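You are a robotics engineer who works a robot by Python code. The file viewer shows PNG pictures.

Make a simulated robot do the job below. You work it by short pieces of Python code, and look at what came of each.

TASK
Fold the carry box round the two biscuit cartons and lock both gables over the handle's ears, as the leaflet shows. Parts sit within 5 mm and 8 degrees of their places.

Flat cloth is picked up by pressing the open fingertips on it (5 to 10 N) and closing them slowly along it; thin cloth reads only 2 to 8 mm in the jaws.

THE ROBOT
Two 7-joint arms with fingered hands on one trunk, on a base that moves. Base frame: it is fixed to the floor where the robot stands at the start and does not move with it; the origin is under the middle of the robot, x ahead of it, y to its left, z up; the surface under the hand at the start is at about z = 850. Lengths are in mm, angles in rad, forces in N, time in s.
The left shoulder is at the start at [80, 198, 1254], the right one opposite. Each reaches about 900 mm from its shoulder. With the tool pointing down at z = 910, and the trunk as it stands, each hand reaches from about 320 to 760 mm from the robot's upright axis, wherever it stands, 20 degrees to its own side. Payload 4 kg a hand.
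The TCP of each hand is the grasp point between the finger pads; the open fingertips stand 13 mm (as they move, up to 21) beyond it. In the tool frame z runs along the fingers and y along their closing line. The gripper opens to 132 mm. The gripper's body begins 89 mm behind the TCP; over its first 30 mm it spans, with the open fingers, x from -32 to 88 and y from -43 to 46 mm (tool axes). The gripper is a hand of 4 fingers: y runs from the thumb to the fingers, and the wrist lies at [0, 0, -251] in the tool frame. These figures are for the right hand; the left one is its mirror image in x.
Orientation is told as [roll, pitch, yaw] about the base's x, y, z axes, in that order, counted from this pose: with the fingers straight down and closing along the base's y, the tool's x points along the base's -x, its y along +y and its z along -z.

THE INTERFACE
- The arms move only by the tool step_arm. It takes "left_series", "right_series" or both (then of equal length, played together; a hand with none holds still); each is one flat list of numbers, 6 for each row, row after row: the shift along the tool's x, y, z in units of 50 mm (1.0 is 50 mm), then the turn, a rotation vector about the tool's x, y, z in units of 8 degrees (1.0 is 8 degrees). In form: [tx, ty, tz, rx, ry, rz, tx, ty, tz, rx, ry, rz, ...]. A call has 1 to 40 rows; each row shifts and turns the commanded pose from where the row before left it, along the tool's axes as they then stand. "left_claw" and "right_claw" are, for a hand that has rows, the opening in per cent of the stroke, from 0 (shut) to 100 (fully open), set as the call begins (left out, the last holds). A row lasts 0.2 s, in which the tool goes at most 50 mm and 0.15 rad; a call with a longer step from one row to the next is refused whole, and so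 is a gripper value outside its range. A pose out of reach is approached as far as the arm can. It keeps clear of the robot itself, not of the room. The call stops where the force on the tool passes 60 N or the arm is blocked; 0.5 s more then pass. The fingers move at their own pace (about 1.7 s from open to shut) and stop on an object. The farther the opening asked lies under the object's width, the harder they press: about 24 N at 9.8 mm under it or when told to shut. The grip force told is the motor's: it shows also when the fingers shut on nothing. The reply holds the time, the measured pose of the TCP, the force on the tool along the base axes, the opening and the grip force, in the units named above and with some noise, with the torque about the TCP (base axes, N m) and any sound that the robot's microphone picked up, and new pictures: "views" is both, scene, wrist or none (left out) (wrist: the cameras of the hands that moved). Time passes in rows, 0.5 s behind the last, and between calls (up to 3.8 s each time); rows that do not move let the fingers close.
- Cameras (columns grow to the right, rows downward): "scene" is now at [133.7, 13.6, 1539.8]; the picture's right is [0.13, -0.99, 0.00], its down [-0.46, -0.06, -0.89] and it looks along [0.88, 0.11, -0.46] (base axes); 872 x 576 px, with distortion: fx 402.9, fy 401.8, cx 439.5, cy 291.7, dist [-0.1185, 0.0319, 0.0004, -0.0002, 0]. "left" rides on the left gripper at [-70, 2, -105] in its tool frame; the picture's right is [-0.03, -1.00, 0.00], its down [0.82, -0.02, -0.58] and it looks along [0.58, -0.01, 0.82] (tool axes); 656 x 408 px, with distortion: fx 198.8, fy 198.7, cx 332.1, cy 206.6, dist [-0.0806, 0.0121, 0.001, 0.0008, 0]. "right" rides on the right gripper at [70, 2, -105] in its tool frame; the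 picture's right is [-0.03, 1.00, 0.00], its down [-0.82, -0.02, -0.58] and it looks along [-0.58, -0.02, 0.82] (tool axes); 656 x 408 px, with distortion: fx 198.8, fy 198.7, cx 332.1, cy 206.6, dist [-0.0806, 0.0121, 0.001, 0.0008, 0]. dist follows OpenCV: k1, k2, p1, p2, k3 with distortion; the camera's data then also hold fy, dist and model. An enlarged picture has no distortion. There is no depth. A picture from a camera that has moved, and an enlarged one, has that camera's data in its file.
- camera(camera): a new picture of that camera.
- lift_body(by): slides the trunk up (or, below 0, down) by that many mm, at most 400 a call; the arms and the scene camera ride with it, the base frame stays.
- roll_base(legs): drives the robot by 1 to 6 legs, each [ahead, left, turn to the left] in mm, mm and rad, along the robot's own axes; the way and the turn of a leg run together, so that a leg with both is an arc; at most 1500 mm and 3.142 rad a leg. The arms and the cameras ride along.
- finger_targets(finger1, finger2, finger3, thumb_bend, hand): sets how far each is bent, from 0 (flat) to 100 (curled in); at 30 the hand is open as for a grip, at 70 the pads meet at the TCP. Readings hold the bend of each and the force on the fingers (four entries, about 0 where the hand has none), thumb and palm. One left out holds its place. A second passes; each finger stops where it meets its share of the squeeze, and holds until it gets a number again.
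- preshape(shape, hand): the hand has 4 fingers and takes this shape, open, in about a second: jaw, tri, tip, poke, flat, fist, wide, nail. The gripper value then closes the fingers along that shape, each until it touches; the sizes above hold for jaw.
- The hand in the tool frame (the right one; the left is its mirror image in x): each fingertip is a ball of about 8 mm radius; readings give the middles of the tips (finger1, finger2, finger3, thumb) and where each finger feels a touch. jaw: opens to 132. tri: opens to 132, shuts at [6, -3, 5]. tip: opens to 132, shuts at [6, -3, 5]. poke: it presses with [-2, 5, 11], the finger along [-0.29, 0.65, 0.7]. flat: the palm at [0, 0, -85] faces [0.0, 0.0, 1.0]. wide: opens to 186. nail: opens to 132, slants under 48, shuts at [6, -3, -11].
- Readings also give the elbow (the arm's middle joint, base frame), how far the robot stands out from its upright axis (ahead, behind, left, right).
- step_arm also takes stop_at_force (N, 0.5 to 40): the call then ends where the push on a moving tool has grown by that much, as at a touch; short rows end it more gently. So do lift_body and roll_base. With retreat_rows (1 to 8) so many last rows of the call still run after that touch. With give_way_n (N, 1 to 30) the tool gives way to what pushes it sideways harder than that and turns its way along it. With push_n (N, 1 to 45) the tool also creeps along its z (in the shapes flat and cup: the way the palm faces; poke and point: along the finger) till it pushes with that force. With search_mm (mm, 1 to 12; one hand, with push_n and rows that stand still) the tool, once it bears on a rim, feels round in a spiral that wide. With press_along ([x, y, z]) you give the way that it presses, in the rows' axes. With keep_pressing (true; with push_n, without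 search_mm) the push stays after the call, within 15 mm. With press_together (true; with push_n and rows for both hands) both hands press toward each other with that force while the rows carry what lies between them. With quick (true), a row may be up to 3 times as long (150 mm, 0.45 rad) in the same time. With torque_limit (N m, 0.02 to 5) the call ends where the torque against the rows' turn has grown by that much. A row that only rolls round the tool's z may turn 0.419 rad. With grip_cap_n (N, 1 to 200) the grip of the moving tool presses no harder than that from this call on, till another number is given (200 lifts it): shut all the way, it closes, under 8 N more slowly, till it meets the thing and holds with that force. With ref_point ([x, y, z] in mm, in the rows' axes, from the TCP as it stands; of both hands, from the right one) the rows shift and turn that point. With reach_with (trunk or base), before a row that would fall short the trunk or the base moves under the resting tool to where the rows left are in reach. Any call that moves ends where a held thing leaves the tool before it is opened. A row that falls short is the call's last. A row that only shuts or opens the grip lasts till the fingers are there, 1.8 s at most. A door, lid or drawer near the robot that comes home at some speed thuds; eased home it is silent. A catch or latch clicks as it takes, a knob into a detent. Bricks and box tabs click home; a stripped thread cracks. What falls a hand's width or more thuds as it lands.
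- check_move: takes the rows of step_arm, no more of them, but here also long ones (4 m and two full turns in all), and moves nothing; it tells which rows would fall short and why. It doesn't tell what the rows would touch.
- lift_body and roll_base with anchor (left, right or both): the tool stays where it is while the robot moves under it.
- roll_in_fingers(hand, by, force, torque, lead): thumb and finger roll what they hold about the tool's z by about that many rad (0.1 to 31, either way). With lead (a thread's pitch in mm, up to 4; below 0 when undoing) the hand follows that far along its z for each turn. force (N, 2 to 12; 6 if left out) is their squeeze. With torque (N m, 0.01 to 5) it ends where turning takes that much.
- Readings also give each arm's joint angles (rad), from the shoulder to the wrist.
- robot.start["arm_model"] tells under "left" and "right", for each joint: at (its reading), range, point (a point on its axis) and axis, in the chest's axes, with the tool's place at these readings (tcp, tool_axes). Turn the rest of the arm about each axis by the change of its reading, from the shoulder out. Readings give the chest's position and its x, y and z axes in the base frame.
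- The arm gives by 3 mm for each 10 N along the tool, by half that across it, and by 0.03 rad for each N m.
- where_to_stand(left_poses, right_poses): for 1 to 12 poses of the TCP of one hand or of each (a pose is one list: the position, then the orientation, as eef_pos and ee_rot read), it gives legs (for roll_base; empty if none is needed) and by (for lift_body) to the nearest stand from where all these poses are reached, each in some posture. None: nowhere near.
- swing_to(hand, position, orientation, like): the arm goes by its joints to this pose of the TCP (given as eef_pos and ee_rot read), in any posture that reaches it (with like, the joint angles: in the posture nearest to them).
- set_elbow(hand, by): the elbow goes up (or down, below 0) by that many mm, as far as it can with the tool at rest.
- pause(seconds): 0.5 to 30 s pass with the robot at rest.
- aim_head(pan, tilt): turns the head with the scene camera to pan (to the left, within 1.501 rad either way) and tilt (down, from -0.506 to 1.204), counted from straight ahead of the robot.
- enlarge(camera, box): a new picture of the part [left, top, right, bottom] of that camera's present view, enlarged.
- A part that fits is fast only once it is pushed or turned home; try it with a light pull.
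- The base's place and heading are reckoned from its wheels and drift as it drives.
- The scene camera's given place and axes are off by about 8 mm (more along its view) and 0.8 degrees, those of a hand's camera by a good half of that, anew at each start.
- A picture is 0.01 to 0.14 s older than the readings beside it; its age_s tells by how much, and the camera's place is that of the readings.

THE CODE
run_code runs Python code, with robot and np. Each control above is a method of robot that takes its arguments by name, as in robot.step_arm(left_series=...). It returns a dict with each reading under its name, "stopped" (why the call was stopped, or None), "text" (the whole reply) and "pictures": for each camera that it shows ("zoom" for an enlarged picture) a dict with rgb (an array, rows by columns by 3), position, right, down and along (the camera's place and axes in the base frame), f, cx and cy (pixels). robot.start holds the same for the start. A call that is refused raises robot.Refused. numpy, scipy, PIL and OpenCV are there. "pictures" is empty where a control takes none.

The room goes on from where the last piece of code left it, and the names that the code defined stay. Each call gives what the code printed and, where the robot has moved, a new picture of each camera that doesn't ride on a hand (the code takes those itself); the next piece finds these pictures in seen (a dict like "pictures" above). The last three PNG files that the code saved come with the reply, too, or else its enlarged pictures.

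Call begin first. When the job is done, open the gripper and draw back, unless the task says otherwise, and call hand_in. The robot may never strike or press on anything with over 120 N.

Request:
begin()

```text
The code runs in /workdir/runs/start0.
time_s: 0.0
left_eef_pos: [523.9, 356.8, 986.1]
left_ee_rot: [0.0, 0.001, 0.0]
left_wrist_force: [-0.3, 0.1, 0.6]
left_torque: [-0.01, 0.0, 0.01]
left_gripper_width: 132.1
left_grasp_force: 0.1
left_shape: jaw
left_bend: [30.0, 30.0, 30.0, 30.0]
left_finger forces: [0.0, 0.0, 0.0, 0.1, 0.0, 0.1]
left_fingertips: [[-17.8, 73.7, 5.3], [18.4, 73.4, 4.9], [17.9, -74.0, 4.4], [-18.7, -74.0, 4.9]]
left_joint angles: [0.342, 0.086, 1.635, 0.271, 1.096, -2.639, 2.323]
left_elbow: [244.2, 258.7, 1147.0]
right_eef_pos: [522.5, -147.3, 987.3]
right_ee_rot: [0.0, 0.001, 0.0]
right_wrist_force: [-0.3, -0.5, -0.4]
right_torque: [0.0, 0.0, 0.0]
right_gripper_width: 132.1
right_grasp_force: 0.1
right_shape: jaw
right_bend: [30.0, 30.0, 30.0, 30.0]
right_finger forces: [0.1, 0.0, 0.1, 0.0, 0.0, 0.0]
right_fingertips: [[18.6, 74.2, 4.8], [-17.6, 73.8, 4.5], [-17.6, -74.3, 4.9], [18.1, -74.1, 5.5]]
right_joint angles: [-0.112, -0.061, 1.66, 0.464, 1.845, 2.862, 0.387]
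right_elbow: [234.7, -177.5, 1128.5]
trunk travel left (down, up): [-664.0, 176.0]
robot x, y, heading: [-0.6, -3.2, -0.002]
stands out: [619.0, 275.0, 439.0, 275.0]
chest position: [3.3, 1.0, 1253.8]
chest axes: [[1.0, 0.0, -0.0025], [0.0, 1.0, -0.0006], [0.0025, 0.0006, 1.0]]
head pan, tilt: [0.126, 0.478]
at 0 s; pictures: scene
```

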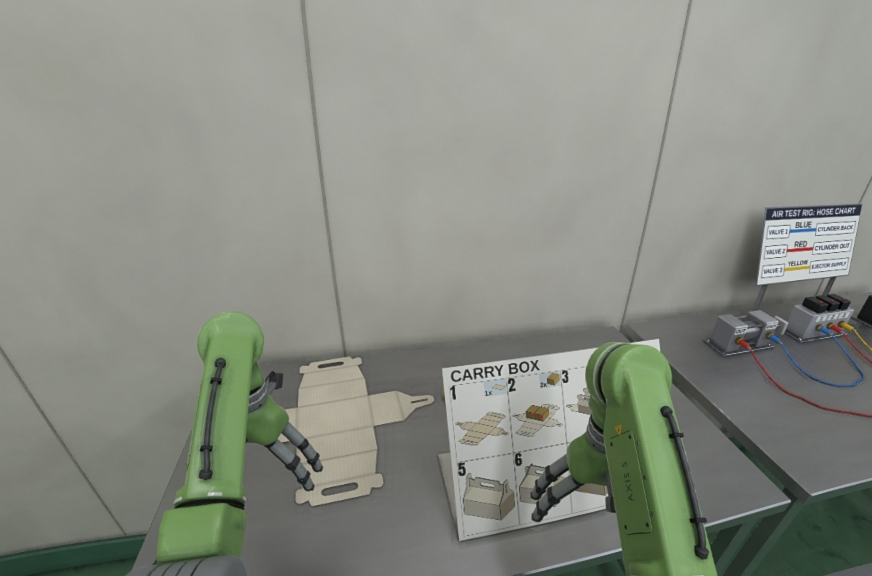

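```python
print(robot.start.keys())
for k,v in robot.start.items():
    if k not in('pictures','text'): print(k,v)
from PIL import Image
for c in ['left','right']:
    r=robot.camera(camera=c)
    p=r['pictures'][c]
    print({k:v for k,v in p.items() if k!='rgb'})
    Image.fromarray(p['rgb']).save(f'{c}.png')
```

```text
dict_keys(['stopped', 'text', 'time_s', 'left_eef_pos', 'left_ee_rot', 'left_wrist_force', 'left_torque', 'left_gripper_width', 'left_grasp_force', 'left_shape', 'left_bend', 'left_finger forces', 'left_fingertips', 'left_joint angles', 'left_elbow', 'right_eef_pos', 'right_ee_rot', 'right_wrist_force', 'right_torque', 'right_gripper_width', 'right_grasp_force', 'right_shape', 'right_bend', 'right_finger forces', 'right_fingertips', 'right_joint angles', 'right_elbow', 'trunk travel left (down, up)', 'robot x, y, heading', 'stands out', 'chest position', 'chest axes', 'head pan, tilt', 'pictures', 'arm_model'])
stopped None
time_s 0.0
left_eef_pos [523.9, 356.8, 986.1]
left_ee_rot [0.0, 0.001, 0.0]
left_wrist_force [-0.3, 0.1, 0.6]
left_torque [-0.01, 0.0, 0.01]
left_gripper_width 132.1
left_grasp_force 0.1
left_shape jaw
left_bend [30.0, 30.0, 30.0, 30.0]
left_finger forces [0.0, 0.0, 0.0, 0.1, 0.0, 0.1]
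left_fingertips [[-17.8, 73.7, 5.3], [18.4, 73.4, 4.9], [17.9, -74.0, 4.4], [-18.7, -74.0, 4.9]]
left_joint angles [0.342, 0.086, 1.635, 0.271, 1.096, -2.639, 2.323]
left_elbow [244.2, 258.7, 1147.0]
right_eef_pos [522.5, -147.3, 987.3]
right_ee_rot [0.0, 0.001, 0.0]
right_wrist_force [-0.3, -0.5, -0.4]
right_torque [0.0, 0.0, 0.0]
right_gripper_width 132.1
right_grasp_force 0.1
right_shape jaw
right_bend [30.0, 30.0, 30.0, 30.0]
right_finger forces [0.1, 0.0, 0.1, 0.0, 0.0, 0.0]
right_fingertips [[18.6, 74.2, 4.8], [-17.6, 73.8, 4.5], [-17.6, -74.3, 4.9], [18.1, -74.1, 5.5]]
right_joint angles [-0.112, -0.061, 1.66, 0.464, 1.845, 2.862, 0.387]
right_elbow [234.7, -177.5, 1128.5]
trunk travel left (down, up) [-664.0, 176.0]
robot x, y, heading [-0.6, -3.2, -0.002]
stands out [619.0, 275.0, 439.0, 275.0]
chest position [3.3, 1.0, 1253.8]
chest axes [[1.0, 0.0, -0.0025], [0.0, 1.0, -0.0006], [0.0025, 0.0006, 1.0]]
head pan, tilt [0.126, 0.478]
arm_model {'left': {'at': [0.34278, 0.08587, 1.63555, 0.27018, 1.09589, -2.63807, 2.32356], 'range': [[-1.8675, 1.8675], [-1.15192, 2.16421], [-0.45379, 1.65806], [0.03491, 2.56563], [-2.86234, 2.86234], [-2.86234, 2.86234], [-3.00197, 3.00197]], 'point': [[76.6, 196.8, 100.5], [76.9, 196.8, 0.4], [90.9, 201.8, -166.8], [242.0, 255.7, -105.6], [339.8, 290.6, -98.4], [517.9, 354.2, -13.1], [518.2, 354.3, -83.1]], 'axis': [[-0.0025, -0.0006, 1.0], [0.3361, -0.9418, 0.0003], [0.3361, -0.9418, 0.0003], [0.3361, -0.9418, 0.0003], [-0.8586, -0.3066, -0.4108], [-0.5944, -0.6323, 0.4968], [-0.0045, -0.0011, 1.0]], 'slides': [False, False, False, False, False, False, False], 'tcp': [519.0, 354.5, -264.5], 'tool_axes': [[-1.0, 0.0003, -0.0044], [0.0003, 1.0, 0.0011], [0.0045, 0.0011, -1.0]]}, 'right': {'at': [-0.1124, -0.06161, 1.65911, 0.46461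, 1.84534, 2.86147, 0.38694], 'range': [[-1.8675, 1.8675], [-1.15192, 2.16421], [-0.45379, 1.65806], [0.03491, 2.56563], [-2.86234, 2.86234], [-2.86234, 2.86234], [-3.00197, 3.00197]], 'point': [[76.6, -198.3, 100.3], [76.9, -198.2, 0.2], [67.0, -199.3, -167.4], [232.8, -180.6, -126.5], [335.2, -169.1, -111.9], [516.7, -148.6, -13.5], [517.0, -148.6, -83.5]], 'axis': [[0.0025, 0.0006, -1.0], [0.1121, -0.9937, -0.0003], [0.1121, -0.9937, -0.0003], [0.1121, -0.9937, -0.0003], [0.8749, 0.0986, 0.4742], [0.804, 0.3271, -0.4966], [0.0042, 0.0006, -1.0]], 'slides': [False, False, False, False, False, False, False], 'tcp': [517.8, -148.5, -264.9], 'tool_axes': [[-1.0, 0.0, -0.0042], [0.0, 1.0, 0.0006], [0.0042, 0.0006, -1.0]]}}
{'position': array([ 592.3,  358.5, 1091.6]), 'right': array([ 2.430e-02, -9.997e-01, -9.000e-04]), 'down': array([-0.8163, -0.0203,  0.5773]), 'along': array([-0.5772, -0.0133, -0.8165]), 'f': 198.8, 'cx': 332.1, 'cy': 206.6, 'fy': 198.7, 'dist': array([-0.0806,  0.0121,  0.001 ,  0.0008,  0.    ]), 'model': 'radial', 'age_s': 0.118}
{'position': array([ 453.1, -146. , 1092.4]), 'right': array([ 0.0242,  0.9997, -0.0012]), 'down': array([ 0.8165, -0.019 ,  0.5769]), 'along': array([ 0.5767, -0.0149, -0.8168]), 'f': 198.8, 'cx': 332.1, 'cy': 206.6, 'fy': 198.7, 'dist': array([-0.0806,  0.0121,  0.001 ,  0.0008,  0.    ]), 'model': 'radial', 'age_s': 0.111}
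at 0 s; pictures: left.png, right.png
```

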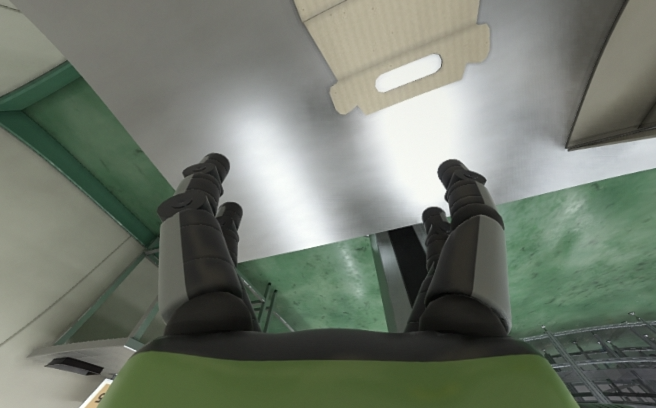

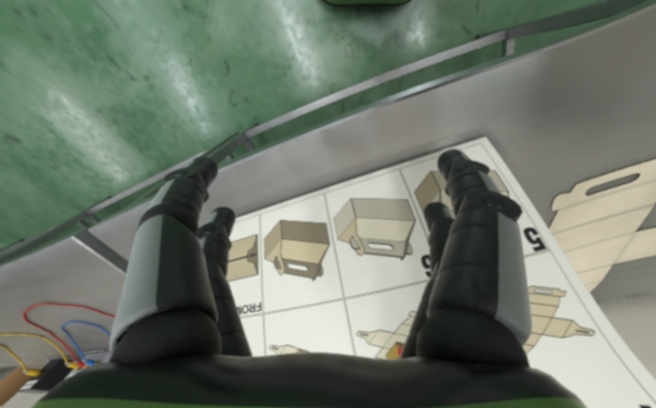

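```python
import numpy as np, cv2, json
from scipy.spatial.transform import Rotation as Rot
from PIL import Image
np.set_printoptions(precision=2,suppress=True,linewidth=150)
R0=np.diag([-1.,1,-1])
def rpy2R(r): return Rot.from_euler('xyz',r).as_matrix()@R0
def R2rpy(R): return Rot.from_matrix(R@R0).as_euler('xyz')
S={'last':robot.start}
def upd(r):
    if 'left_eef_pos' in r: S['last']=r
    return r
def pose(h):
    r=S['last']; return np.array(r[h+'_eef_pos'],float), rpy2R(r[h+'_ee_rot'])
def rows_between(p0,Ra,p1,Rb,n):
    rows=[]
    rv=Rot.from_matrix(Ra.T@Rb).as_rotvec()
    R=Ra.copy()
    for i in range(n):
        d=R.T@((p1-p0)/n)
        rows+=list(d/50)+list(rv/n/np.radians(8))
        R=R@Rot.from_rotvec(rv/n).as_matrix()
    return rows
def nrows(p0,Ra,p1,Rb,v,w):
    a=np.linalg.norm(Rot.from_matrix(Ra.T@Rb).as_rotvec())
    return max(1,int(np.ceil(max(np.linalg.norm(p1-p0)/v,a/w))))
def path_rows(h,wps,v=30,w=0.12):
    p,R=pose(h); rows=[]
    for (q,Q) in wps:
        q=p if q is None else np.array(q,float); Q=R if Q is None else Q
        rows+=rows_between(p,R,q,Q,nrows(p,R,q,Q,v,w)); p,R=q,Q
    return [float(x) for x in rows]
def brief(r,hs=('left','right')):
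    for h in hs:
        print(h,'pos',r[h+'_eef_pos'],'rot',r[h+'_ee_rot'],'F',r[h+'_wrist_force'],'w',r[h+'_gripper_width'],'gf',r[h+'_grasp_force'],'ff',r[h+'_finger forces'])
    if r.get('stopped'): print('STOPPED',r['stopped'])
    for k in r:
        if 'sound' in k or 'heard' in k: print(k,r[k])
def move(h,p=None,R=None,v=30,w=0.12,claw=None,wps=None,quiet=False,**kw):
    rows=path_rows(h,wps or [(p,R)],v,w)
    for i in range(0,len(rows),240):
        a={h+'_series':rows[i:i+240]}
        if claw is not None: a[h+'_claw']=claw
        r=upd(robot.step_arm(**a,**kw))
        if r['stopped']: break
    if not quiet: brief(r,(h,))
    return r
def chk(h,wps):
    rows=path_rows(h,wps,200,0.6)
    r=robot.check_move(**{h+'_series':rows}); print(r['text'][:900]); return r
def save(p,name,scale=1):
    im=Image.fromarray(p['rgb'])
    if scale!=1: im=im.resize((int(im.width*scale),int(im.height*scale)),Image.LANCZOS)
    im.save(name)
chk('right',[((400,-480,1100),None)])
chk('left',[((380,560,1100),None)])
```

```text
right hand would fall short: row 1, 2 (row 1: joint 3, 6 at its end (1 is at the shoulder); short by 182.0 mm and 0.0 rad; the last pose is in reach with the trunk moved by 150.0 mm; with reach_with the robot looks for a place from which the rows are in reach)
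right fingertips at the last pose, as now bent (base frame): [[381.0, -407.0, 1095.0], [417.0, -407.0, 1095.0], [417.0, -555.0, 1095.0], [381.0, -555.0, 1095.0]]
left hand would fall short: row 1, 2 (row 1: joint 3, 6 at its end (1 is at the shoulder); short by 79.0 mm and 0.0 rad; the last pose is in reach with the trunk moved by 100.0 mm; with reach_with the robot looks for a place from which the rows are in reach)
left fingertips at the last pose, as now bent (base frame): [[397.0, 632.0, 1096.0], [361.0, 632.0, 1096.0], [361.0, 484.0, 1096.0], [397.0, 484.0, 1096.0]]
at 0 s; pictures: scene
```

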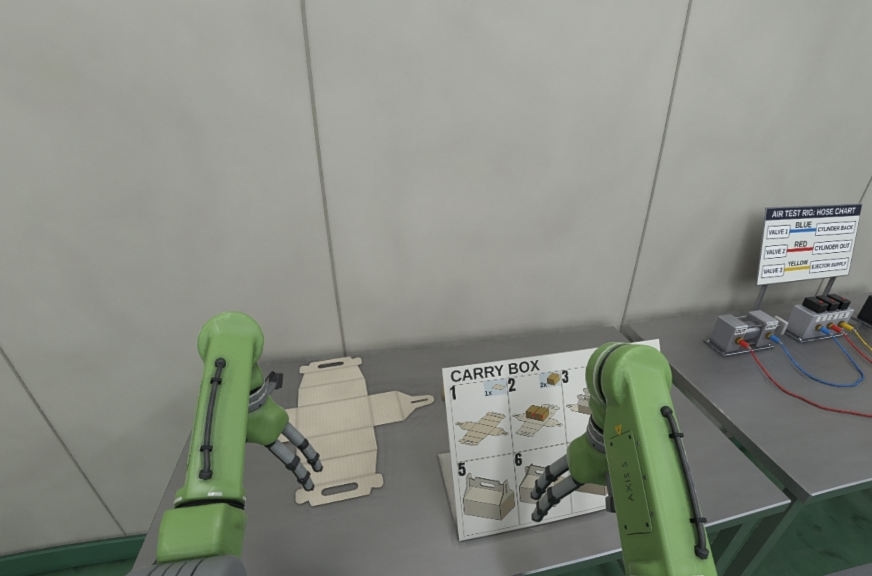

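```python
r=upd(robot.lift_body(by=150)); brief(r)
chk('right',[((420,-450,1130),rpy2R([0,0,-0.6]))])
chk('left',[((380,600,1130),rpy2R([0,0,0.5]))])
```

```text
left pos [524.4, 356.2, 1134.9] rot [0.0, 0.003, 0.0] F [-0.9, 0.2, -0.6] w 132.1 gf 0.2 ff [0.0, 0.0, 0.0, 0.1, 0.0, 0.0]
right pos [522.9, -147.9, 1136.4] rot [-0.001, 0.002, 0.0] F [-0.3, 0.2, 0.1] w 132.1 gf 0.0 ff [0.0, 0.0, 0.1, 0.0, 0.1, 0.0]
right hand would fall short: row 1, 2 (row 1: joint 3, 6 at its end (1 is at the shoulder); short by 150.0 mm and 0.279 rad; no clear posture reaches the last pose from here; it does with the base 0.0 mm ahead and 100.0 to the left; it does with the tool turned by [0.052, -0.262, 0.0] rad about the base axes; with reach_with the robot looks for a place from which the rows are in reach)
right fingertips at the last pose, as now bent (base frame): [[446.0, -379.0, 1125.0], [475.0, -399.0, 1126.0], [392.0, -521.0, 1125.0], [362.0, -501.0, 1125.0]]
every row is in reach
left fingertips at the last pose, as now bent (base frame): [[359.0, 672.0, 1127.0], [327.0, 655.0, 1127.0], [398.0, 525.0, 1127.0], [430.0, 543.0, 1127.0]]
at 2 s; pictures: scene
```

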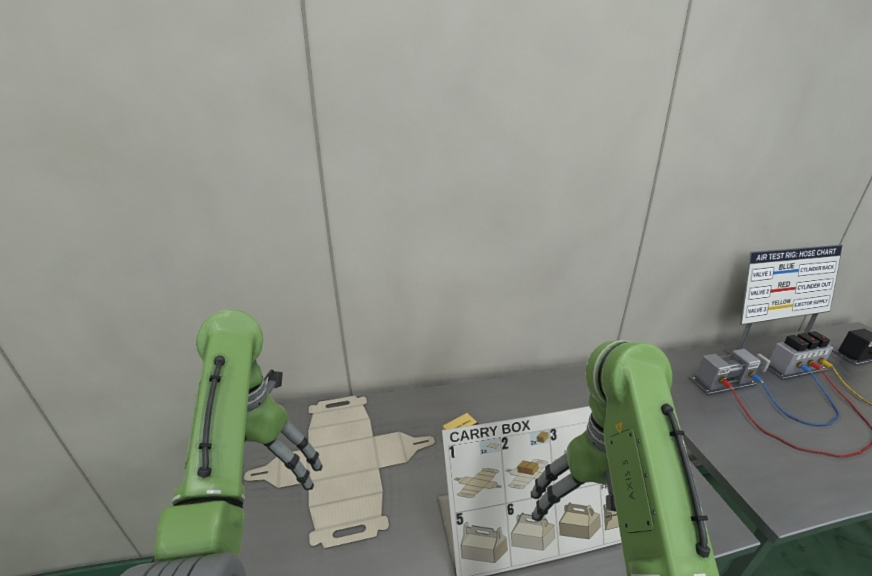

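```python
move('left',(380,600,1130),rpy2R([0,0,0.5]))
chk('right',[((470,-450,1110),rpy2R([0,-0.3,-0.6]))])
chk('right',[((470,-450,1110),rpy2R([0,-0.3,0]))])
chk('right',[((500,-480,1130),rpy2R([-0.3,-0.4,0]))])
```

```text
left pos [380.2, 599.4, 1132.3] rot [0.001, -0.001, 0.494] F [-0.3, -0.3, -0.3] w 132.1 gf 0.0 ff [0.0, 0.0, 0.0, 0.0, 0.1, 0.0]
every row is in reach
right fingertips at the last pose, as now bent (base frame): [[497.0, -381.0, 1101.0], [525.0, -400.0, 1111.0], [442.0, -522.0, 1111.0], [414.0, -503.0, 1100.0]]
every row is in reach
right fingertips at the last pose, as now bent (base frame): [[453.0, -377.0, 1100.0], [487.0, -377.0, 1111.0], [487.0, -525.0, 1111.0], [453.0, -525.0, 1100.0]]
every row is in reach
right fingertips at the last pose, as now bent (base frame): [[492.0, -412.0, 1099.0], [525.0, -412.0, 1113.0], [508.0, -553.0, 1153.0], [475.0, -553.0, 1139.0]]
at 5 s; pictures: scene
```

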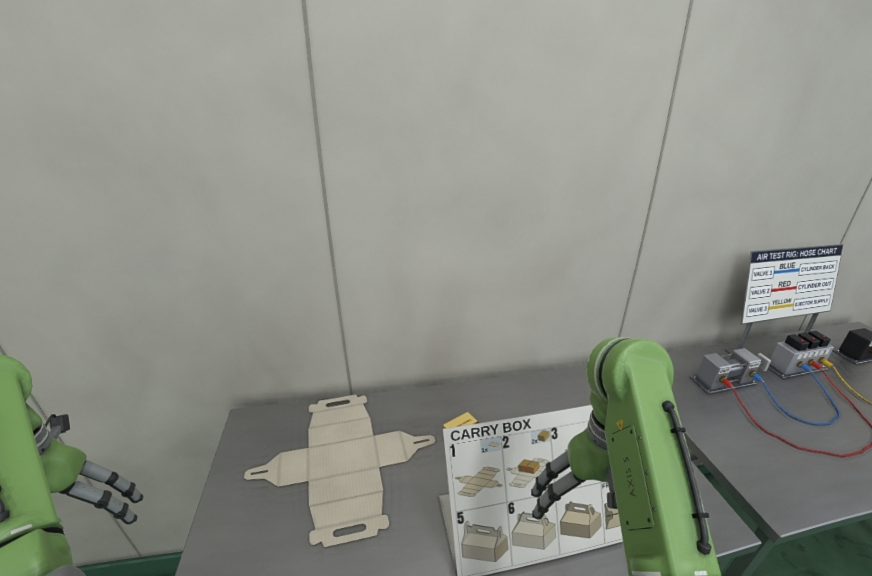

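```python
move('right',(500,-500,1150),rpy2R([-0.3,-0.4,0]))
r=upd(robot.aim_head(pan=0.0,tilt=0.85))
save(r['pictures']['scene'],'s.png')
print({k:v for k,v in r['pictures']['scene'].items() if k!='rgb'})
```

```text
right pos [498.2, -501.7, 1150.7] rot [-0.299, -0.402, 0.001] F [-0.8, 0.6, -0.1] w 132.1 gf 0.0 ff [0.2, 0.0, 0.0, 0.1, 0.0, 0.1]
{'position': array([ 118.2,    0.9, 1648.4]), 'right': array([-0., -1.,  0.]), 'down': array([-0.75, -0.  , -0.66]), 'along': array([ 0.66, -0.  , -0.75]), 'f': 402.9, 'cx': 439.5, 'cy': 291.7, 'fy': 401.8, 'dist': array([-0.12,  0.03,  0.  , -0.  ,  0.  ]), 'model': 'radial', 'age_s': 0.108}
at 10 s; pictures: scene, s.png
```

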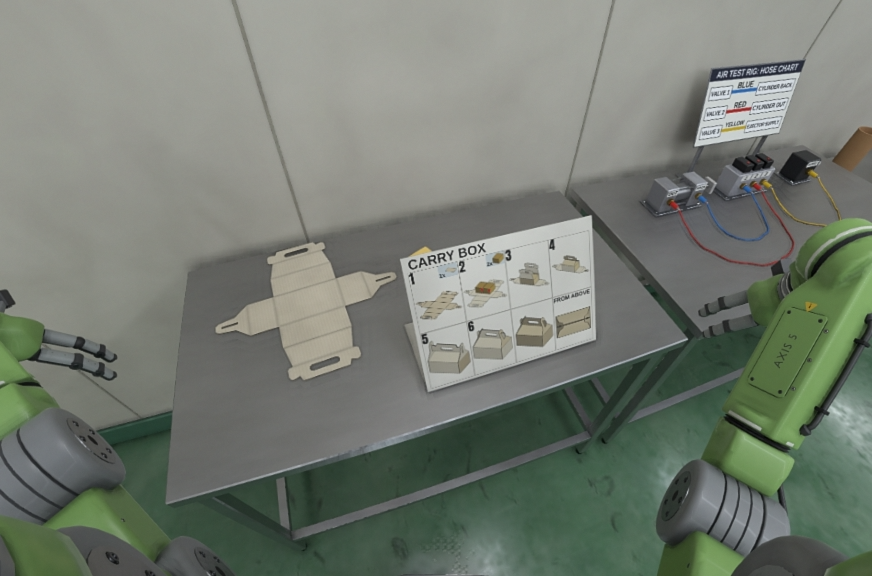

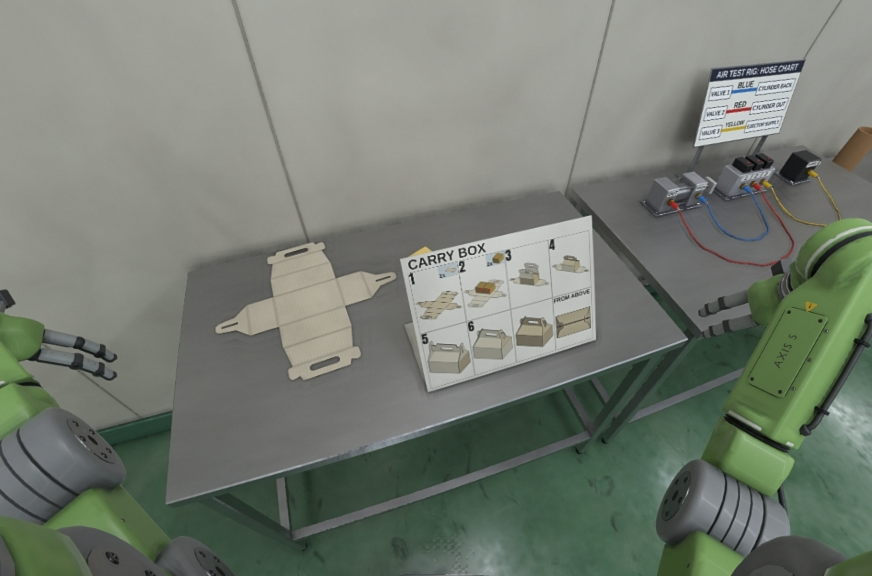

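```python
def zoom(cam,box,name):
    r=robot.enlarge(camera=cam,box=[int(b) for b in box]); p=r['pictures']['zoom']; save(p,name); return p
z1=zoom('scene',[395,205,605,400],'z1.png')
z2=zoom('scene',[405,245,515,325],'z2.png')
z3=zoom('scene',[495,225,600,305],'z3.png')
print(z1['rgb'].shape,{k:v for k,v in z1.items() if k!='rgb'})
```

```text
(577, 872, 3) {'position': array([ 118.2,    0.9, 1648.4]), 'right': array([-0., -1.,  0.]), 'down': array([-0.75, -0.  , -0.66]), 'along': array([ 0.66, -0.  , -0.75]), 'f': 1156.9, 'cx': 255.9, 'cy': 256.1, 'age_s': 0.108}
at 10 s; pictures: z1.png, z2.png, z3.png
```

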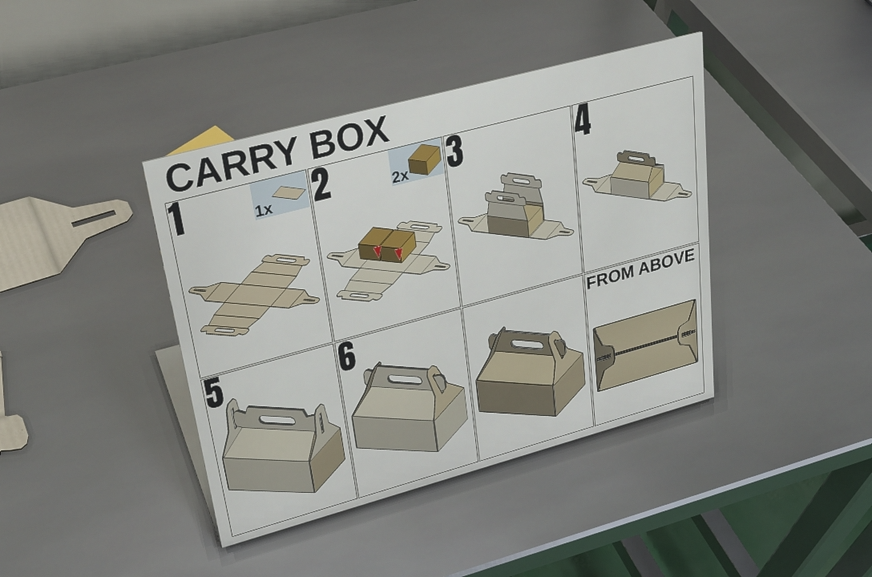

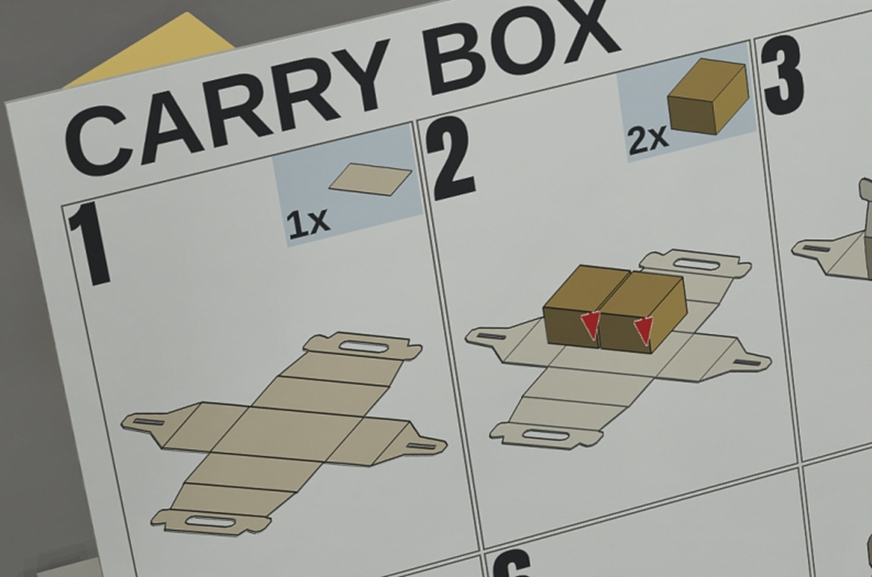

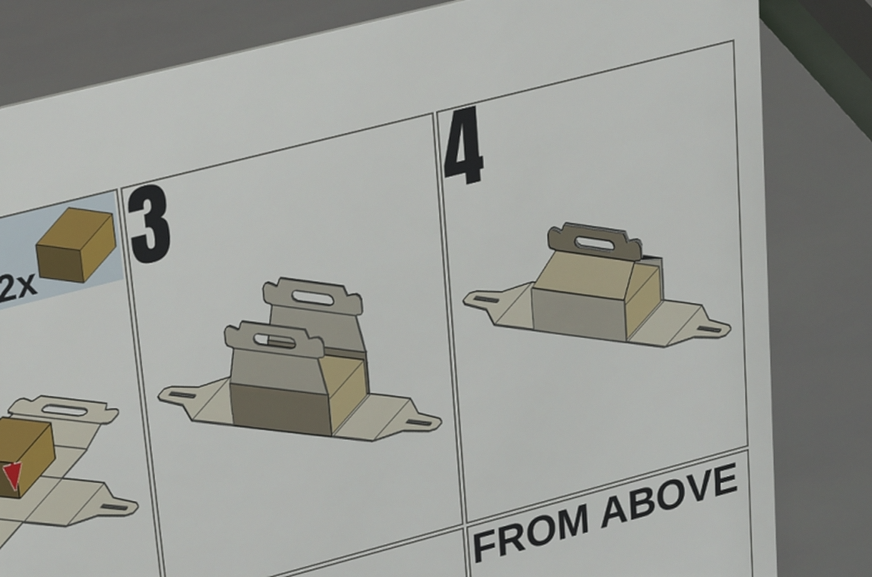

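```python
z1=zoom('scene',[415,315,520,385],'z1.png')
z2=zoom('scene',[505,290,600,355],'z2.png')
z3=zoom('scene',[205,235,415,385],'z3.png')
```

```text
at 10 s; pictures: z1.png, z2.png, z3.png
```

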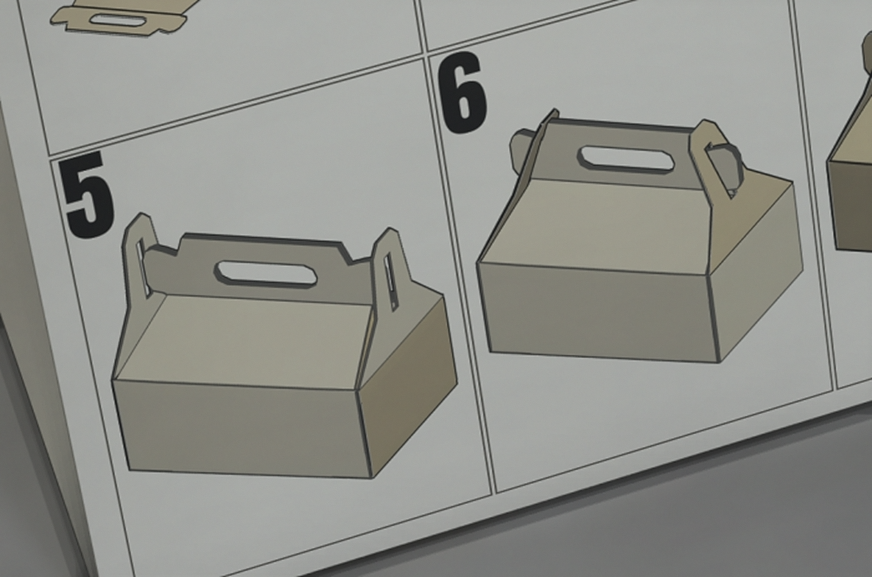

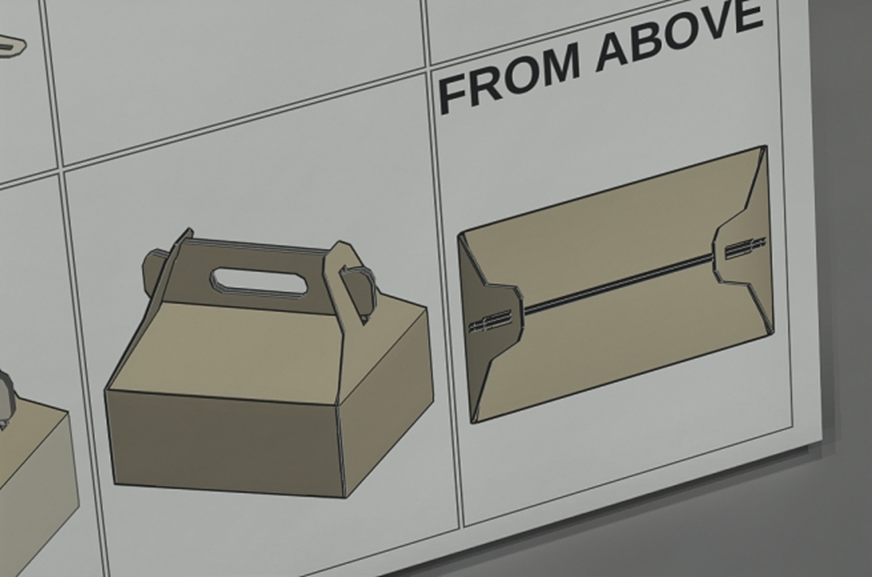

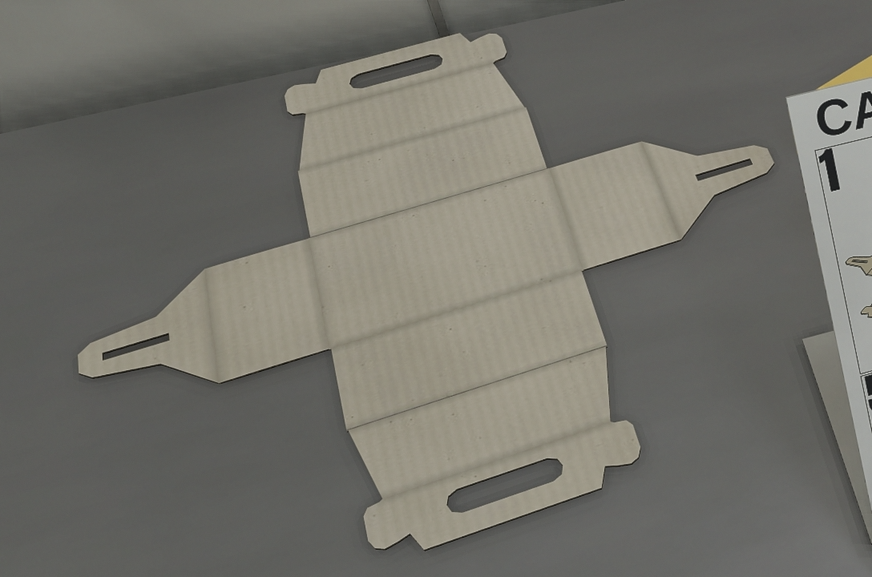

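```python
def Kd(p):
    K=np.array([[p['f'],0,p['cx']],[0,p.get('fy',p['f']),p['cy']],[0,0,1.]])
    return K,np.array(p.get('dist',np.zeros(5)),float)
def ray(p,u,v):
    K,d=Kd(p); n=cv2.undistortPointsIter(np.array([[[u,v]]],float),K,d,None,None,(3,100,1e-10))[0,0]
    w=np.array(p['right'])*n[0]+np.array(p['down'])*n[1]+np.array(p['along'])
    return np.array(p['position'],float),w/np.linalg.norm(w)
def unproj(p,u,v,z):
    o,w=ray(p,u,v); return o+w*(z-o[2])/w[2]
def proj(p,X):
    X=np.asarray(X,float).reshape(-1,3)-np.array(p['position'])
    M=np.array([p['right'],p['down'],p['along']]); c=X@M.T
    x=c[:,0]/c[:,2]; y=c[:,1]/c[:,2]
    K,d=Kd(p); r2=x*x+y*y; k=1+d[0]*r2+d[1]*r2*r2+d[4]*r2**3
    xd=x*k+2*d[2]*x*y+d[3]*(r2+2*x*x); yd=y*k+d[2]*(r2+2*y*y)+2*d[3]*x*y
    uv=np.c_[K[0,0]*xd+K[0,2],K[1,1]*yd+K[1,2]]
    uv[c[:,2]<=1]=-1e4
    return uv
def tri(obs):
    A=np.zeros((3,3));b=np.zeros(3)
    rs=[ray(*o) for o in obs]
    for o,w in rs:
        M=np.eye(3)-np.outer(w,w);A+=M;b+=M@o
    X=np.linalg.solve(A,b)
    return X,[round(float(np.linalg.norm(np.cross(X-o,w))),1) for o,w in rs]
def ortho(p,z,xr,yr,s=1.5,name=None,grid=50,org=(0,0),th=0):
    # picture: up = +x, left=+y ; optional frame (org,th)
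    H=int((xr[1]-xr[0])*s);W=int((yr[1]-yr[0])*s)
    xs=xr[1]-(np.arange(H))/s; ys=yr[1]-(np.arange(W))/s
    Xg,Yg=np.meshgrid(xs,ys,indexing='ij')
    c,sn=np.cos(th),np.sin(th)
    uv=proj(p,np.c_[org[0]+c*Xg.ravel()-sn*Yg.ravel(),org[1]+sn*Xg.ravel()+c*Yg.ravel(),np.full(Xg.size,z)])
    im=cv2.remap(p['rgb'],uv[:,0].reshape(H,W).astype('f'),uv[:,1].reshape(H,W).astype('f'),cv2.INTER_CUBIC)
    im=np.ascontiguousarray(im)
    if grid:
        ov=im.copy()
        for x in np.arange(np.ceil(xr[0]/grid)*grid,xr[1],grid):
            v=int(round((xr[1]-x)*s)); cv2.line(ov,(0,v),(W,v),(0,255,255),1); cv2.putText(im,str(int(x)),(0,v-2),0,0.4,(255,0,0),1)
        for y in np.arange(np.ceil(yr[0]/grid)*grid,yr[1],grid):
            u=int(round((yr[1]-y)*s)); cv2.line(ov,(u,0),(u,H),(0,255,255),1); cv2.putText(im,str(int(y)),(u+2,10),0,0.4,(255,0,0),1)
        im=cv2.addWeighted(im,0.75,ov,0.25,0)
    if name: Image.fromarray(im).save(name)
    return im
zb0=z3
sc0=robot.camera(camera='scene')['pictures']['scene']
ortho(sc0,850,(200,1200),(-750,750),0.7,'o1.png',100)
pts={'bl':(331,348),'br':(583,270),'tr':(547,168),'tl':(310,238),'nw_l':(347,430),'nw_r':(606,346),'fw_l':(299,171),'fw_r':(527,107),'le_n':(219,382),'le_f':(206,268),'re_n':(681,239),'re_f':(643,142),'ltip':(78,365),'rtip':(772,154),'nh_l':(424,549),'nh_r':(602,487),'fh_l':(321,69),'fh_r':(460,34)}
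for k,(u,v) in pts.items(): print(k,unproj(zb0,u,v,852))
for uv in [(167,502),(687,340),(189,270),(560,191),(428,391),(596,341),(405,325)]: print(uv,unproj(sc0,*uv,850))
```

```text
bl [700.76 399.14 852.  ]
br [767.61 242.08 852.  ]
tr [864.62 283.64 852.  ]
tl [796.78 439.63 852.  ]
nw_l [636.42 371.79 852.  ]
nw_r [702.41 216.68 852.  ]
fw_l [861.57 465.63 852.  ]
fw_r [928.63 309.9  852.  ]
le_n [673.39 464.86 852.  ]
le_f [769.38 504.31 852.  ]
re_n [795.88 177.19 852.  ]
re_f [891.33 216.27 852.  ]
ltip [686.95 561.93 852.  ]
rtip [878.92 118.72 852.  ]
nh_l [552.32 303.87 852.  ]
nh_r [594.86 203.6  852.  ]
fh_l [971.03 479.17 852.  ]
fh_r [1012.04  378.7   852.  ]
(167, 502) [283.23 519.95 850.  ]
(687, 340) [ 657.86 -615.29  850.  ]
(189, 270) [901.74 726.42 850.  ]
(560, 191) [1282.06 -416.73  850.  ]
(428, 391) [529.33  25.31 850.  ]
(596, 341) [ 658.6  -378.91  850.  ]
(405, 325) [708.48  85.05 850.  ]
at 10 s; pictures: o1.png
```

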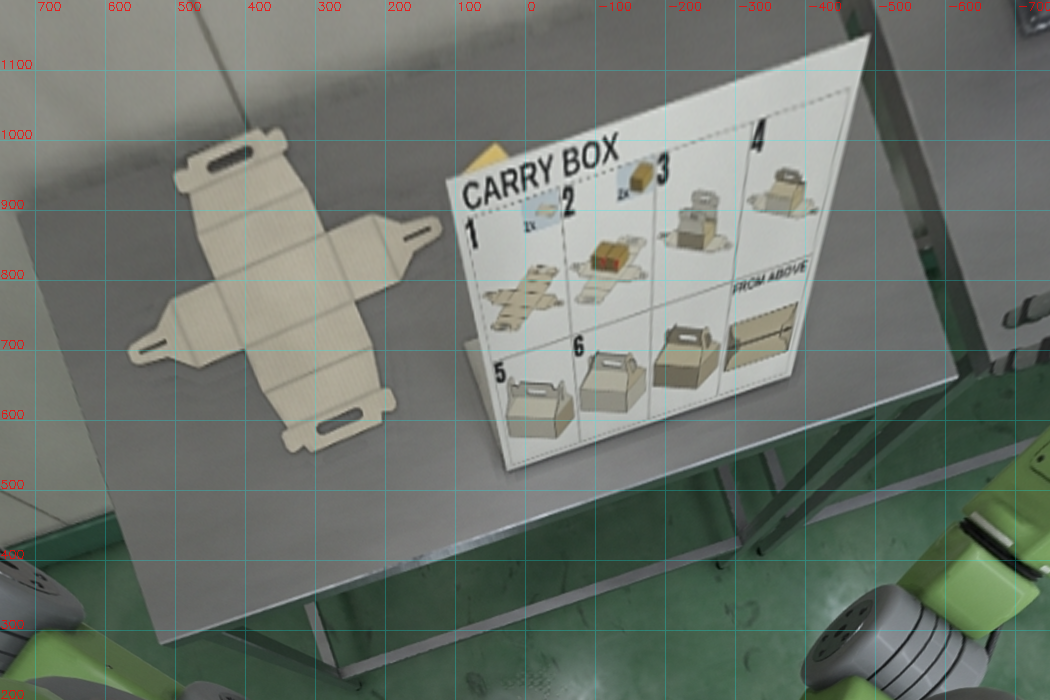

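```python
r=upd(robot.aim_head(pan=0.3,tilt=1.2)); pa=r['pictures']['scene']; save(pa,'a.png')
r=upd(robot.aim_head(pan=1.2,tilt=0.8)); pb=r['pictures']['scene']; save(pb,'b.png')
r=upd(robot.aim_head(pan=0.2,tilt=0.85))
pl=robot.camera(camera='left')['pictures']['left']; save(pl,'c.png')
print(r['stands out'])
for uv in [(303,548),(581,452),(278,478)]: print(unproj(sc0,*uv,0))
```

```text
[537.0, 275.0, 685.0, 583.0]
[324.55 494.31   0.  ]
[ 679.72 -585.02    0.  ]
[572.03 643.74   0.  ]
at 14 s; pictures: scene, a.png, b.png, c.png
```

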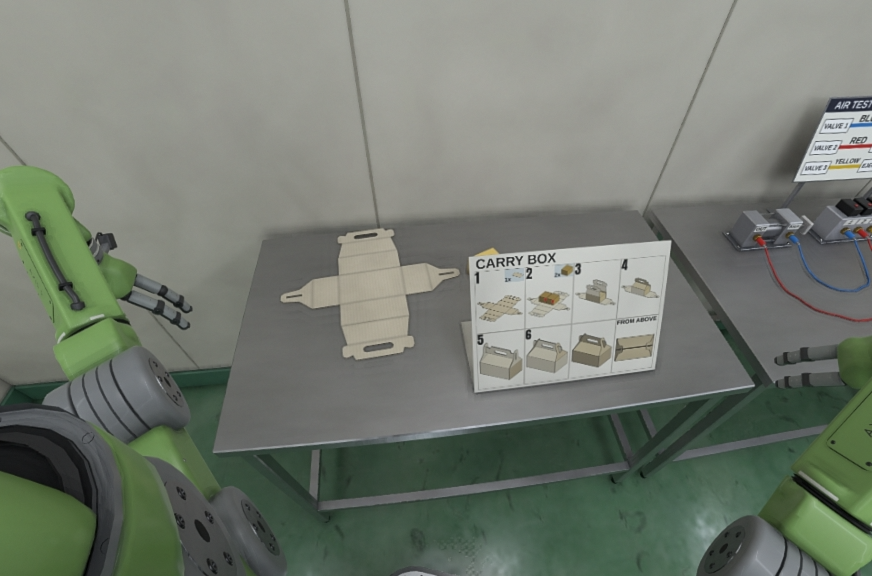

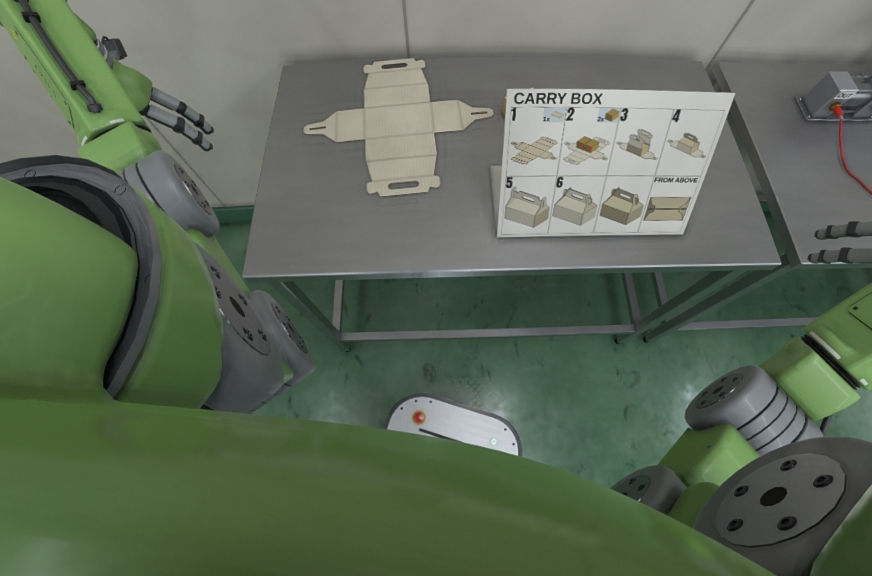

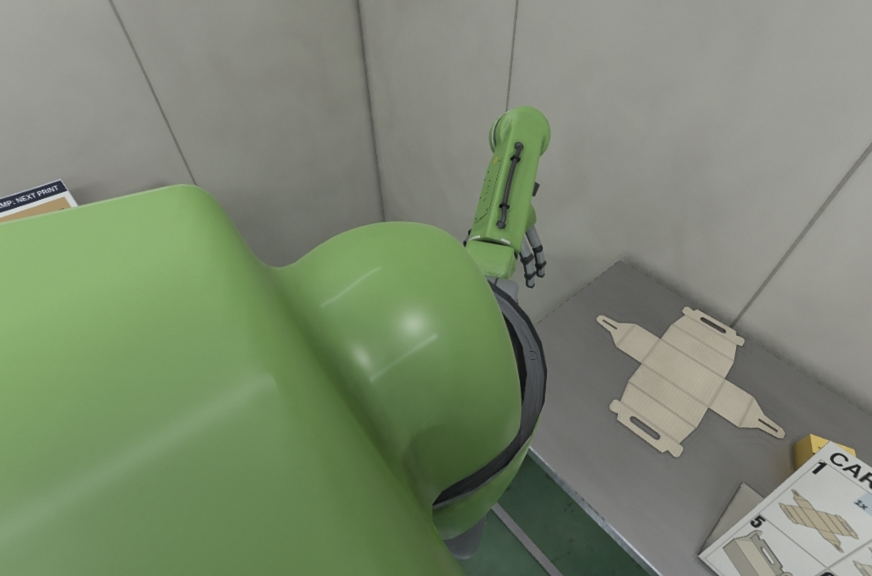

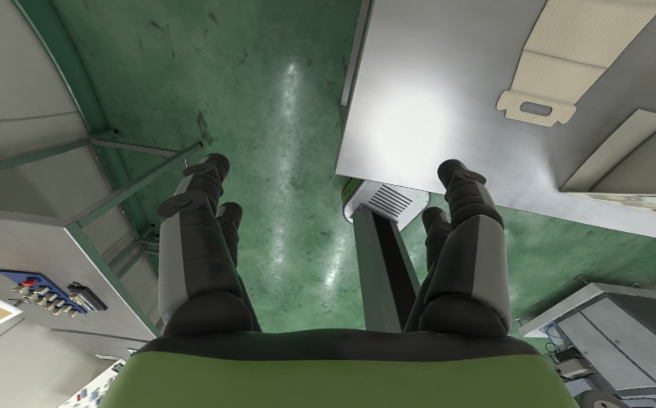

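```python
for uv in [(65,222),(0,212),(150,335)]: print(unproj(pl,*uv,850))
for z in (150,250,350): print(z,[unproj(pa,*uv,z) for uv in [(415,395),(500,418),(520,445)]])
for z in (100,150,200): print('rail',z,[unproj(pa,*uv,z) for uv in [(345,340),(630,333)]])
AM=robot.start['arm_model']
def fk(h,q,allp=False):
    m=AM[h]; R=np.eye(3); t=np.zeros(3); P=[];A=[]
    for i in range(7):
        p=np.array(m['point'][i]); a=np.array(m['axis'][i]); a=a/np.linalg.norm(a)
        P.append(R@p+t); A.append(R@a)
        Ri=Rot.from_rotvec(a*(q[i]-m['at'][i])).as_matrix()
        t=t+R@(p-Ri@p); R=R@Ri
    tcp=R@np.array(m['tcp'])+t; T=R@np.array(m['tool_axes']).T
    return (tcp,T,np.array(P),np.array(A)) if allp else (tcp,T)
def chest():
    r=S['last']; return np.array(r['chest position']),np.array(r['chest axes']).T
c,C=chest()
for h in ('left','right'):
    p,T=fk(h,S['last'][h+'_joint angles']); print(c+C@p,R2rpy(C@T),pose(h)[0],S['last'][h+'_joint angles'])
    print(fk(h,np.zeros(7),True))
```

```text
[-228.19 1138.9   850.  ]
[-275.43 1293.6   850.  ]
[-994.69  913.95  850.  ]
150 [array([225.72, 152.4 , 150.  ]), array([ 236.58, -160.32,  150.  ]), array([ 167.11, -250.91,  150.  ])]
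250 [array([216.5, 143.3, 250. ]), array([ 226.63, -148.19,  250.  ]), array([ 161.87, -232.62,  250.  ])]
350 [array([207.29, 134.2 , 350.  ]), array([ 216.68, -136.05,  350.  ]), array([ 156.64, -214.33,  350.  ])]
rail 100 [array([348.91, 484.06, 100.  ]), array([ 705.73, -589.51,  100.  ])]
rail 150 [array([340.41, 468.77, 150.  ]), array([ 685.51, -569.55,  150.  ])]
rail 200 [array([331.91, 453.48, 200.  ]), array([ 665.29, -549.59,  200.  ])]
[ 378.21  600.39 1133.59] [ 0.  -0.   0.5] [ 379.5  599.4 1131.7] [0.934, 0.267, 1.454, 0.257, 1.066, -2.601, 2.204]
(array([  79.06,  197.3 , -891.84]), array([[-0.,  1.,  0.],
       [ 1.,  0.,  0.],
       [ 0.,  0., -1.]]), array([[  76.6 ,  196.8 ,  100.5 ],
       [  76.88,  196.79,    0.4 ],
       [  77.34,  196.94, -167.46],
       [ 113.76,  196.99, -335.25],
       [  77.91,  197.05, -432.97],
       [  78.46,  197.11, -640.44],
       [  78.61,  197.16, -710.44]]), array([[-0.  , -0.  ,  1.  ],
       [ 0.  , -1.  , -0.  ],
       [ 0.  , -1.  , -0.  ],
       [ 0.  , -1.  , -0.  ],
       [-0.  , -0.  ,  1.  ],
       [-0.  , -0.87,  0.5 ],
       [-0.  , -0.  ,  1.  ]]))
[ 496.89 -500.28 1152.18] [-0.3 -0.4  0. ] [ 498.5 -501.4 1150.2] [0.618, -0.138, 1.283, 1.159, 2.293, 2.274, 0.178]
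(array([  79.09, -197.75, -892.2 ]), array([[ 0.,  1.,  0.],
       [ 1., -0.,  0.],
       [ 0.,  0., -1.]]), array([[  76.6 , -198.3 ,  100.3 ],
       [  76.9 , -198.21,    0.2 ],
       [  77.27, -198.14, -167.7 ],
       [ 113.69, -198.04, -335.58],
       [  77.95, -198.03, -433.32],
       [  78.46, -197.89, -640.79],
       [  78.61, -197.83, -710.8 ]]), array([[ 0.  ,  0.  , -1.  ],
       [-0.  , -1.  , -0.  ],
       [-0.  , -1.  , -0.  ],
       [-0.  , -1.  , -0.  ],
       [ 0.  ,  0.  , -1.  ],
       [ 0.  , -0.87, -0.5 ],
       [ 0.  ,  0.  , -1.  ]]))
at 14 s; pictures: none, as the robot has not moved
```

```python
TH=np.radians(18.3); nT=np.array([np.cos(TH),np.sin(TH)]); lT=np.array([-np.sin(TH),np.cos(TH)])
def drive_to(x,y,hd,**kw):
    bx,by,bh=S['last']['robot x, y, heading']
    d=np.array([x-bx,y-by]); dh=hd-bh
    c,s=np.cos(bh),np.sin(bh); loc=np.array([c*d[0]+s*d[1],-s*d[0]+c*d[1]])
    if abs(dh)>1e-4:
        V=np.array([[np.sin(dh),-(1-np.cos(dh))],[1-np.cos(dh),np.sin(dh)]])/dh
        loc=np.linalg.solve(V,loc)
    r=upd(robot.roll_base(legs=[[float(loc[0]),float(loc[1]),float(dh)]],**kw))
    print('base',r['robot x, y, heading'],r['stopped']); return r
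r=upd(robot.lift_body(by=20))
g=nT*30+lT*260
r=drive_to(g[0],g[1],TH)
brief(r)
r=upd(robot.aim_head(pan=-0.25,tilt=0.8)); sc1=r['pictures']['scene']
```

```text
base [-51.3, 258.7, 0.317] None
left pos [118.7, 953.4, 1150.7] rot [-0.002, -0.001, 0.822] F [0.2, 0.2, -0.3] w 132.1 gf 0.1 ff [0.1, 0.0, 0.1, 0.1, 0.0, 0.0]
right pos [577.1, -54.9, 1171.2] rot [-0.3, -0.4, 0.319] F [0.4, -0.4, 0.5] w 132.1 gf 0.1 ff [0.0, 0.1, 0.1, 0.0, 0.0, 0.1]
at 19 s; pictures: scene
```

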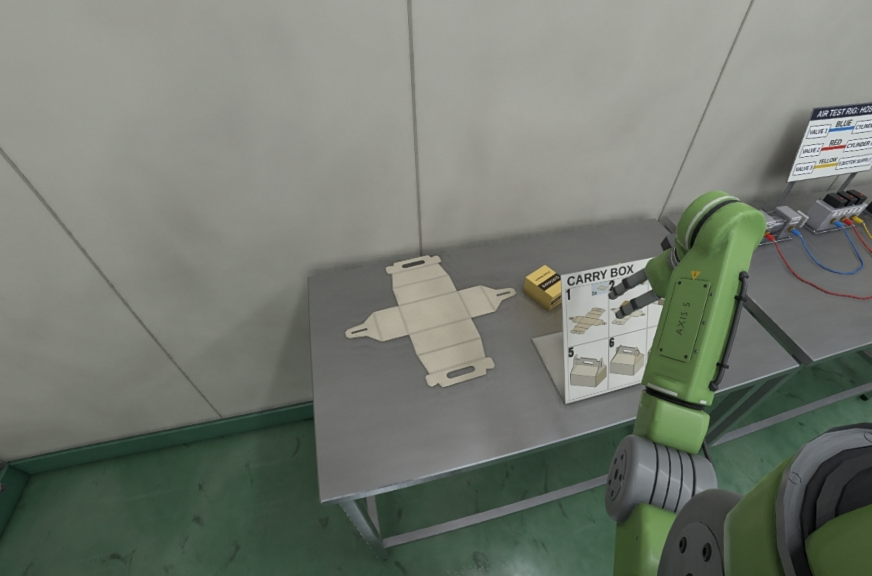

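```python
print('leaflet top left',tri([(sc0,401,258.5),(sc1,561.5,274)]))
print('leaflet bottom left',tri([(sc0,428,391),(sc1,565,404)]))
print('table corner',tri([(sc0,167,502),(sc1,321,502)]))
print('table corner',tri([(sc0,189,270),(sc1,308,277)]))
z1=zoom('scene',[500,245,610,320],'z1.png')
z2=zoom('scene',[330,245,530,395],'z2.png')
pr=robot.camera(camera='right')['pictures']['right']; save(pr,'c.png',1.5)
```

```text
leaflet top left (array([ 668.99,   73.46, 1116.72]), [0.8, 0.8])
leaflet bottom left (array([527.12,  25.07, 850.2 ]), [1.9, 1.9])
table corner (array([283.61, 528.82, 835.06]), [2.7, 2.7])
table corner (array([915.16, 740.49, 832.38]), [2.8, 2.8])
at 19 s; pictures: z1.png, z2.png, c.png
```

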